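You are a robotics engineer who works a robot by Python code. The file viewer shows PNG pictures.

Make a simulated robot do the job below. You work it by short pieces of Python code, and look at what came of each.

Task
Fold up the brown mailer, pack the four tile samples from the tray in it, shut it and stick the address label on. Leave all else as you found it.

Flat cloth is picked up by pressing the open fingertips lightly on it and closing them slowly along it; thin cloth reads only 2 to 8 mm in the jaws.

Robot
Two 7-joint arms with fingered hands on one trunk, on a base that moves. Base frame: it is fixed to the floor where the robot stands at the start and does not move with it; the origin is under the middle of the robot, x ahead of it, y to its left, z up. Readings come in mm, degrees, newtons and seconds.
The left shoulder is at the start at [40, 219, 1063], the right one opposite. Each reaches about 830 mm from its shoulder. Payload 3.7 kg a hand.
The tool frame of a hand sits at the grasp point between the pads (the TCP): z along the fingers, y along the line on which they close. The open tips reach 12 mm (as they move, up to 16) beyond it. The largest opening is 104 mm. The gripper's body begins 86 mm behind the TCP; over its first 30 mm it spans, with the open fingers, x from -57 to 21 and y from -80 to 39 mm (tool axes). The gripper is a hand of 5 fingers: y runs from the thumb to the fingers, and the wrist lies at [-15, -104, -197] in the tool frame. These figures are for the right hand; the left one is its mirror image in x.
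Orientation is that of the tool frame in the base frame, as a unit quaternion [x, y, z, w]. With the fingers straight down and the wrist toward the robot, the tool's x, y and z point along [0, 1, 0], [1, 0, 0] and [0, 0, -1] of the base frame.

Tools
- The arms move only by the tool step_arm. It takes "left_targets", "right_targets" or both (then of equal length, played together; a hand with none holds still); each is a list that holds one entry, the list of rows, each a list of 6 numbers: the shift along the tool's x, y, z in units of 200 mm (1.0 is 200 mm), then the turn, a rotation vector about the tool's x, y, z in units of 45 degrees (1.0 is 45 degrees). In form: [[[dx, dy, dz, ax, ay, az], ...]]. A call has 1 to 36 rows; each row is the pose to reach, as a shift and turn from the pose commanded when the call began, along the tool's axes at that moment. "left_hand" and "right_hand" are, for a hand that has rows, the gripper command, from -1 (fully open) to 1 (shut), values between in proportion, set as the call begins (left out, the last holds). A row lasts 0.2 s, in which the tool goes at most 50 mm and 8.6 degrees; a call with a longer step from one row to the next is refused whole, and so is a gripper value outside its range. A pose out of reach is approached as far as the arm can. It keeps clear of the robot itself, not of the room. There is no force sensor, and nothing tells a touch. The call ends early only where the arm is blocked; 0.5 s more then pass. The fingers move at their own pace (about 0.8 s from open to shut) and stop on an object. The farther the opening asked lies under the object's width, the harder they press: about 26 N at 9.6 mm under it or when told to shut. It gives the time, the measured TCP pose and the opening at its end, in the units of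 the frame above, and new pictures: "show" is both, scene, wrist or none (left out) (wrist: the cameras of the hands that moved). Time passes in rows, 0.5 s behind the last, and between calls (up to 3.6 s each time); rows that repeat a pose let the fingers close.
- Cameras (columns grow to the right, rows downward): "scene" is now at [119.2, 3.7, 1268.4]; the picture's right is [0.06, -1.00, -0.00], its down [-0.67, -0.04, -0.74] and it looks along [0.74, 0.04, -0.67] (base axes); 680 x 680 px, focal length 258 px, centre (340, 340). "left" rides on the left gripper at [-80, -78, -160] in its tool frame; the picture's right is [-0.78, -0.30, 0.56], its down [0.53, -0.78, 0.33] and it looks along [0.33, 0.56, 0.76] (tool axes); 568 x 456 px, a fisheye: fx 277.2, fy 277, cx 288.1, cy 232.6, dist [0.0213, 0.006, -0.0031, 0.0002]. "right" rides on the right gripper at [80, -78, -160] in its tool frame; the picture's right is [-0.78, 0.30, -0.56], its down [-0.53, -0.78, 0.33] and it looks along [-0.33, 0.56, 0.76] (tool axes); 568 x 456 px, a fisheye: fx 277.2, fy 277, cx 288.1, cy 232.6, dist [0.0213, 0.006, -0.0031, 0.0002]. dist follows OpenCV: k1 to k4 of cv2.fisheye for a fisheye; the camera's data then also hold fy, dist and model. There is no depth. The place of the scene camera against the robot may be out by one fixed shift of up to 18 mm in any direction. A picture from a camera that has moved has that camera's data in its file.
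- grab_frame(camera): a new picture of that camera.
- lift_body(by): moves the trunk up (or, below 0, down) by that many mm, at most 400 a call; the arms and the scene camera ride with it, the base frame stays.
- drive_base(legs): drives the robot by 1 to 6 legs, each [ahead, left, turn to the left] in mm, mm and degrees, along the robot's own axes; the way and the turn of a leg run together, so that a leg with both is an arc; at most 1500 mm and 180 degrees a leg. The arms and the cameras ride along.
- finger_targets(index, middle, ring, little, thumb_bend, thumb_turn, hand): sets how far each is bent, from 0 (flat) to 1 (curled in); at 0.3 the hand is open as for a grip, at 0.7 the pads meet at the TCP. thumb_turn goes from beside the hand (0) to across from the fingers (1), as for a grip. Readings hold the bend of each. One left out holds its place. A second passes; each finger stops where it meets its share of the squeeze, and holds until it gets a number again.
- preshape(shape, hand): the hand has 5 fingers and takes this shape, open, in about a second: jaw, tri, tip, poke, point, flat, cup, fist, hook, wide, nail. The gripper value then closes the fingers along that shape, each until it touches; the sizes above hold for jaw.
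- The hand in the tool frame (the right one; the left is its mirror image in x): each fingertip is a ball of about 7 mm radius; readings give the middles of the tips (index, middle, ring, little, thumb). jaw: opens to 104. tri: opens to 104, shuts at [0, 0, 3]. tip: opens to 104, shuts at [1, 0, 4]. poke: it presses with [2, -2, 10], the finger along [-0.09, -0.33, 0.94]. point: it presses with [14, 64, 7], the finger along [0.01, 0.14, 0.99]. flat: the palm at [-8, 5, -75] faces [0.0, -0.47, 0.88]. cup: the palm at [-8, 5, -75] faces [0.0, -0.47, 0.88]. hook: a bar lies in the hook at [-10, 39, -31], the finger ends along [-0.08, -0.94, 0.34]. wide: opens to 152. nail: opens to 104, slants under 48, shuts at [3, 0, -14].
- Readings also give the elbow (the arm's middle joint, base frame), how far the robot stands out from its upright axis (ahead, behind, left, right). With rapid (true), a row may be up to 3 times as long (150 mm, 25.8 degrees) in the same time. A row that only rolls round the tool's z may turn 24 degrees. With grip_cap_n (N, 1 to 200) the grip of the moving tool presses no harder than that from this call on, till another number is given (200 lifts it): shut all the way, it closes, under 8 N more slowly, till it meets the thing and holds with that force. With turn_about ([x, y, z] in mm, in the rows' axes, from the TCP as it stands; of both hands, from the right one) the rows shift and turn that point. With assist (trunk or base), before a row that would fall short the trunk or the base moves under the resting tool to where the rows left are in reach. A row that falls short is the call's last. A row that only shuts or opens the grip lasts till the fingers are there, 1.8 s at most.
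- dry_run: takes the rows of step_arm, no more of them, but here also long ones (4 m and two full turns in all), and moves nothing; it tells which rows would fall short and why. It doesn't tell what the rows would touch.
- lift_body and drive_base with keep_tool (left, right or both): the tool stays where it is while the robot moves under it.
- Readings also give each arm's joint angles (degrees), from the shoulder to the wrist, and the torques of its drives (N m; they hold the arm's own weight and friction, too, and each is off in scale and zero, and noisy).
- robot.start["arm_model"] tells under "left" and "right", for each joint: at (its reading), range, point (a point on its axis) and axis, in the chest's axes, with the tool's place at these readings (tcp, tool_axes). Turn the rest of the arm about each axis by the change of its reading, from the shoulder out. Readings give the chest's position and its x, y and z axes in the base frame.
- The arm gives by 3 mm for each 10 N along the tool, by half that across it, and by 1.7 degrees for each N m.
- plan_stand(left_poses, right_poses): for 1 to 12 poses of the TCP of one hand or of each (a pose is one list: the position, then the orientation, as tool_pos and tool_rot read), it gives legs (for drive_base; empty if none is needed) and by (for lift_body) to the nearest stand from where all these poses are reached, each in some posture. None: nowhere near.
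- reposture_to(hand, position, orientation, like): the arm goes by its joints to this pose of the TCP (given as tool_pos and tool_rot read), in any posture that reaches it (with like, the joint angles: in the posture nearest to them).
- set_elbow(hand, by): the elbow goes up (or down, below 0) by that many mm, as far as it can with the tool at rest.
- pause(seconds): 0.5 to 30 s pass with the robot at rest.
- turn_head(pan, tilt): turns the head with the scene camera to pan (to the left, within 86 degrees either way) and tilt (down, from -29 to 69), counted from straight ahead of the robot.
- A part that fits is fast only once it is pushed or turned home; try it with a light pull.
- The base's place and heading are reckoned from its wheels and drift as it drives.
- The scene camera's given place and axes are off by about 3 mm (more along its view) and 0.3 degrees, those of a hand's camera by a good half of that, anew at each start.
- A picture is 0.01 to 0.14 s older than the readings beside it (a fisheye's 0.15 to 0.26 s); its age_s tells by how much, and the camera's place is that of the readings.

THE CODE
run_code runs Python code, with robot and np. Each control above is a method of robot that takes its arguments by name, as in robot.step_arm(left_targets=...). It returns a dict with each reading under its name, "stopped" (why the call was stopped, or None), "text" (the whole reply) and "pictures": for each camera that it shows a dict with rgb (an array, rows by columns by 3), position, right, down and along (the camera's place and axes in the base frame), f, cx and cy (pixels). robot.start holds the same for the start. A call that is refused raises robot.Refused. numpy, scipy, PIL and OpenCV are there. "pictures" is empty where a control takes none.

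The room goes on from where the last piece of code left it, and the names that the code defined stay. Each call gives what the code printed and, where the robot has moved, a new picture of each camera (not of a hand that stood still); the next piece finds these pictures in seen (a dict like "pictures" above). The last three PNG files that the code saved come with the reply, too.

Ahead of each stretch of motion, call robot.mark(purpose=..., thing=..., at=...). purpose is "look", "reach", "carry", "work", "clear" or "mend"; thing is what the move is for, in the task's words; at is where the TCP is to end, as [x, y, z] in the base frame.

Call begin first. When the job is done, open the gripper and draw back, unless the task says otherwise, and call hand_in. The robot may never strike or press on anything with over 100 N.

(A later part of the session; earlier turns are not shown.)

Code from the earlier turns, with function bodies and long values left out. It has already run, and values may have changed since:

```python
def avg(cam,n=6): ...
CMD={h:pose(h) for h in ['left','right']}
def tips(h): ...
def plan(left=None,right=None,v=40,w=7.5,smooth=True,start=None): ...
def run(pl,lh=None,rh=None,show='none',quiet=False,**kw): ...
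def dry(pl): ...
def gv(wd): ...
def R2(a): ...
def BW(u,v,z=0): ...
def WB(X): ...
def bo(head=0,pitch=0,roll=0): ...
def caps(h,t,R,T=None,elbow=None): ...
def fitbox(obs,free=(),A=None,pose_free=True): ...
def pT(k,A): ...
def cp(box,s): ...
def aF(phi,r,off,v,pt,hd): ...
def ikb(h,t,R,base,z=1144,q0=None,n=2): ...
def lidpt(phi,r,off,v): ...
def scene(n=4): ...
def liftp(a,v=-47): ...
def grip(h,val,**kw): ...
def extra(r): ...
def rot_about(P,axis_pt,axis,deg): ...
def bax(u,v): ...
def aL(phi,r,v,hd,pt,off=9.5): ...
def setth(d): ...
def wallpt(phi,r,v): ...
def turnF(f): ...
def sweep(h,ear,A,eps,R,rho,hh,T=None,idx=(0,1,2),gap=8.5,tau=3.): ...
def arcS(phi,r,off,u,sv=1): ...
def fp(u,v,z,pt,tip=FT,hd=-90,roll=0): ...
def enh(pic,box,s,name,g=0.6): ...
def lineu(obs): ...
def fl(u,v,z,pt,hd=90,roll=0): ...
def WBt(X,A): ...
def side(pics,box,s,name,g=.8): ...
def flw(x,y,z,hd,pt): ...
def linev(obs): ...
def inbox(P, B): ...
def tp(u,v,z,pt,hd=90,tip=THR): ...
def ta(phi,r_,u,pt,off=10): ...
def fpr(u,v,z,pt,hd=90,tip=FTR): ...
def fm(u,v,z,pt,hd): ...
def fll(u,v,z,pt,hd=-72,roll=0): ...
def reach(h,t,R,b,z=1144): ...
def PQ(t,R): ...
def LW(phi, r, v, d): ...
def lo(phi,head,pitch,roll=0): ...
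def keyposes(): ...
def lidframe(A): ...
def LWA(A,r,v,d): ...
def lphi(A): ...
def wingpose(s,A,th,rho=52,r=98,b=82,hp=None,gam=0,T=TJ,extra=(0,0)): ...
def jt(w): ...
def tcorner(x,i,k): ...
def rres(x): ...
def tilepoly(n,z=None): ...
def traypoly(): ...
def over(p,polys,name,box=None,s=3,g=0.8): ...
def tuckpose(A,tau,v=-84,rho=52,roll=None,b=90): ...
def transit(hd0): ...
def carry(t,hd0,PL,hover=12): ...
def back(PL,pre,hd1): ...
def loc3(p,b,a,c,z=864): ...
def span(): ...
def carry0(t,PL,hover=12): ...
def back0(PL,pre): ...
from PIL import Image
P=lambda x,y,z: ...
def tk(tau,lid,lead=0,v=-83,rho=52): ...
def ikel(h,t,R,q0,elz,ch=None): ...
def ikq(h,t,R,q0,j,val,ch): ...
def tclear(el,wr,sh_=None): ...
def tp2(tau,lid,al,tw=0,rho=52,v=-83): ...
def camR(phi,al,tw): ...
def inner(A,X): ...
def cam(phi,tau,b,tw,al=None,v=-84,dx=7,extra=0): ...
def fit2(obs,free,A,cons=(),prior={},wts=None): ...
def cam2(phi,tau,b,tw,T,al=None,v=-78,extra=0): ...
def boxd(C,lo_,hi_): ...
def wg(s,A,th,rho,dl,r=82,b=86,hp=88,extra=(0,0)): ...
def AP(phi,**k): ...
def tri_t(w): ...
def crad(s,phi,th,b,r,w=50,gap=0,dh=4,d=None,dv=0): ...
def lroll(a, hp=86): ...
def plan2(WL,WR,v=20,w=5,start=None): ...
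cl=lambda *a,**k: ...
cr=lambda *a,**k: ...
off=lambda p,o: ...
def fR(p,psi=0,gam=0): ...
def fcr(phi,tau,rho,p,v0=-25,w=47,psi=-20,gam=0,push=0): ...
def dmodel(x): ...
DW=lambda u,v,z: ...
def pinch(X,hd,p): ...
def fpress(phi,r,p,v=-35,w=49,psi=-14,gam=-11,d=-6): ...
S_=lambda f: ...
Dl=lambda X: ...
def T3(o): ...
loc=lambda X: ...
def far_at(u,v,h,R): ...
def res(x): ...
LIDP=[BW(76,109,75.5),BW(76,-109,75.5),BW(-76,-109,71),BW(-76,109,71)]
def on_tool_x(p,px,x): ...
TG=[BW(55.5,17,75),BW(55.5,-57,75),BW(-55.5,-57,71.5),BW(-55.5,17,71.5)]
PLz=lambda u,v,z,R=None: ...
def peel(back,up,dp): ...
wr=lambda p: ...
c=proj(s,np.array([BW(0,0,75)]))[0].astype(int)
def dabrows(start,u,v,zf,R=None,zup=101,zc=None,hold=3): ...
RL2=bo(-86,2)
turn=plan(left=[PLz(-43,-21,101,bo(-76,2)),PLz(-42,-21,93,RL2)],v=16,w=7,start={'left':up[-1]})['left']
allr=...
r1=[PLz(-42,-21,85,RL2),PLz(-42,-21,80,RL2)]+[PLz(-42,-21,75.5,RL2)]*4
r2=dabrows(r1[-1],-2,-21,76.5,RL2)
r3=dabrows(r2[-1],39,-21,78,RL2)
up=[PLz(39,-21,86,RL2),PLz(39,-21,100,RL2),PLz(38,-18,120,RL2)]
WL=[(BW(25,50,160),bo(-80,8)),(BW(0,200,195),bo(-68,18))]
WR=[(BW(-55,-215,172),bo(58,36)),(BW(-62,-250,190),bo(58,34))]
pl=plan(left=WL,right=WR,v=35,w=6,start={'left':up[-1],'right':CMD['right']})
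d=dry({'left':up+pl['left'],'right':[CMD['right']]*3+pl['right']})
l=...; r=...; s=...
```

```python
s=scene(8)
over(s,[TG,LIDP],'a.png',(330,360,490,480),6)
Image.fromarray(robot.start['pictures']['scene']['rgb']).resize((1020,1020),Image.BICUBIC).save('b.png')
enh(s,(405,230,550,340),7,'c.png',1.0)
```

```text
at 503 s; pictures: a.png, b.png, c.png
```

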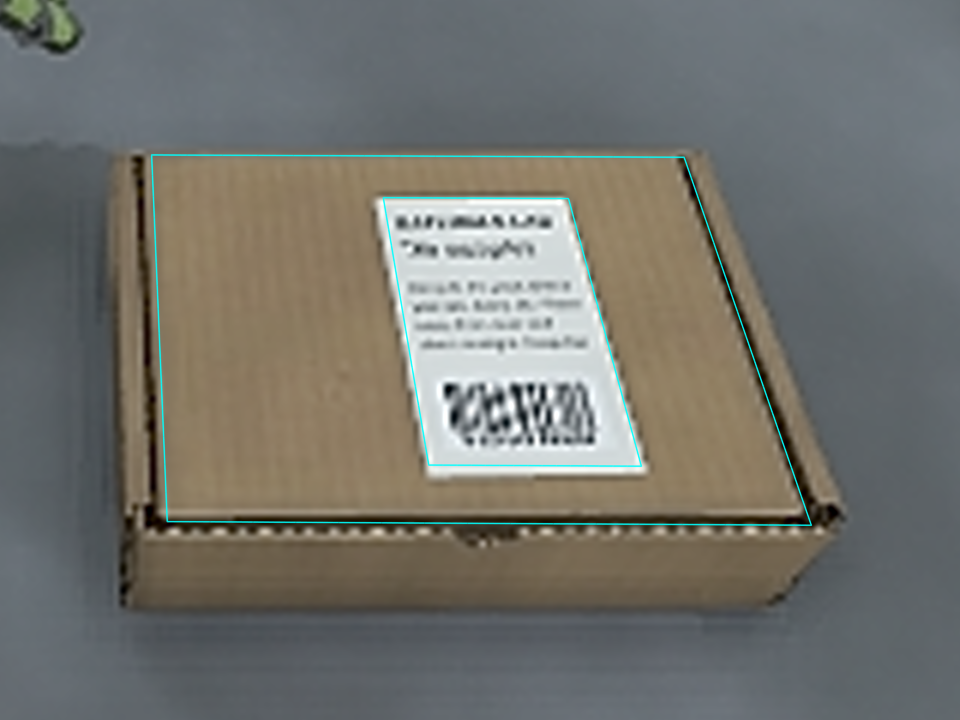

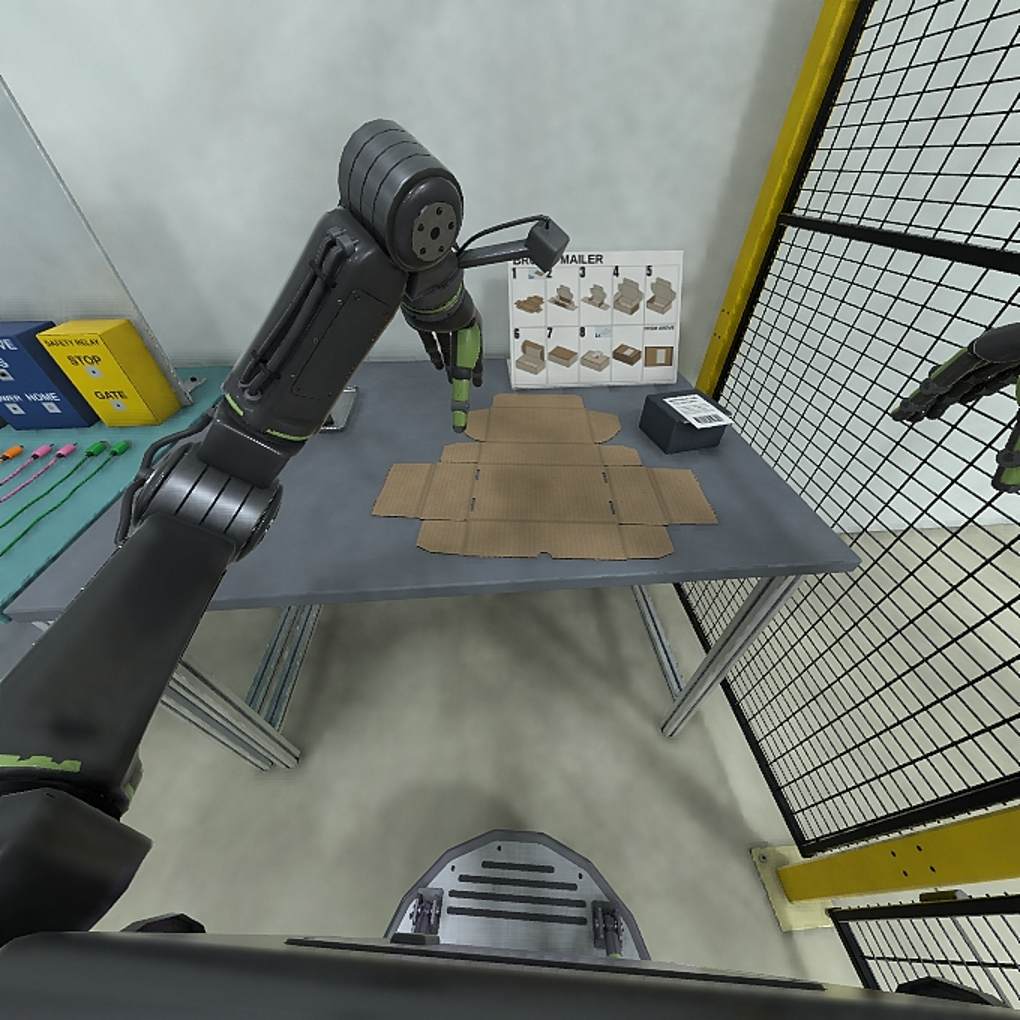

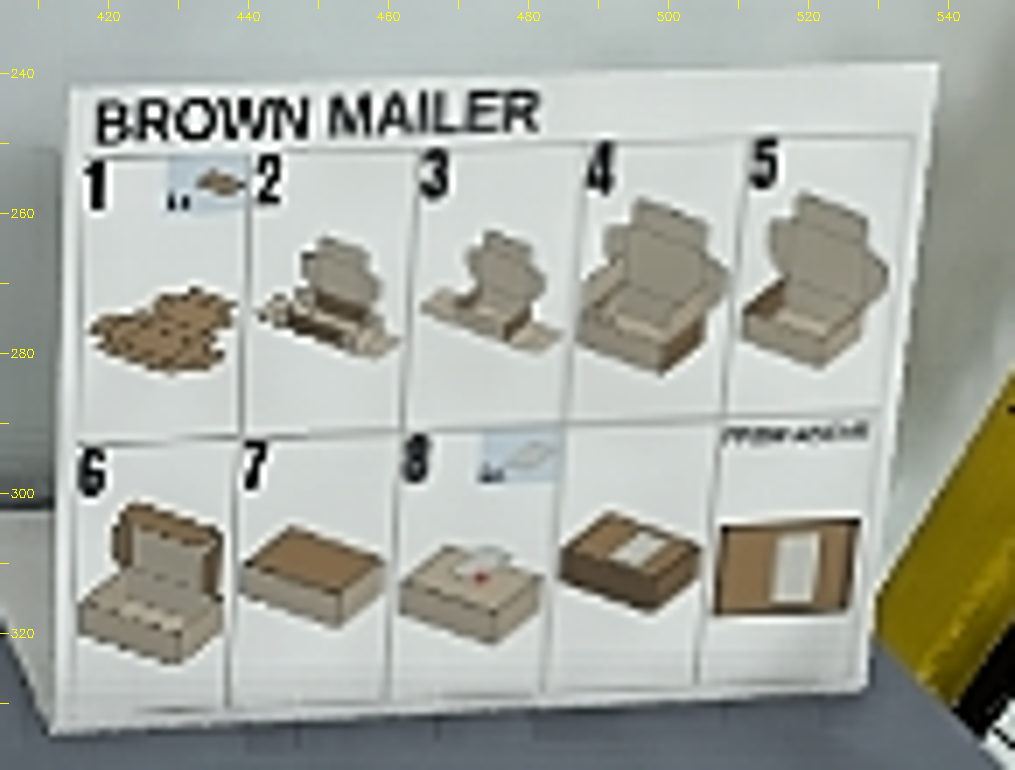

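Request:
hand_in()

```text
Handed in.
```

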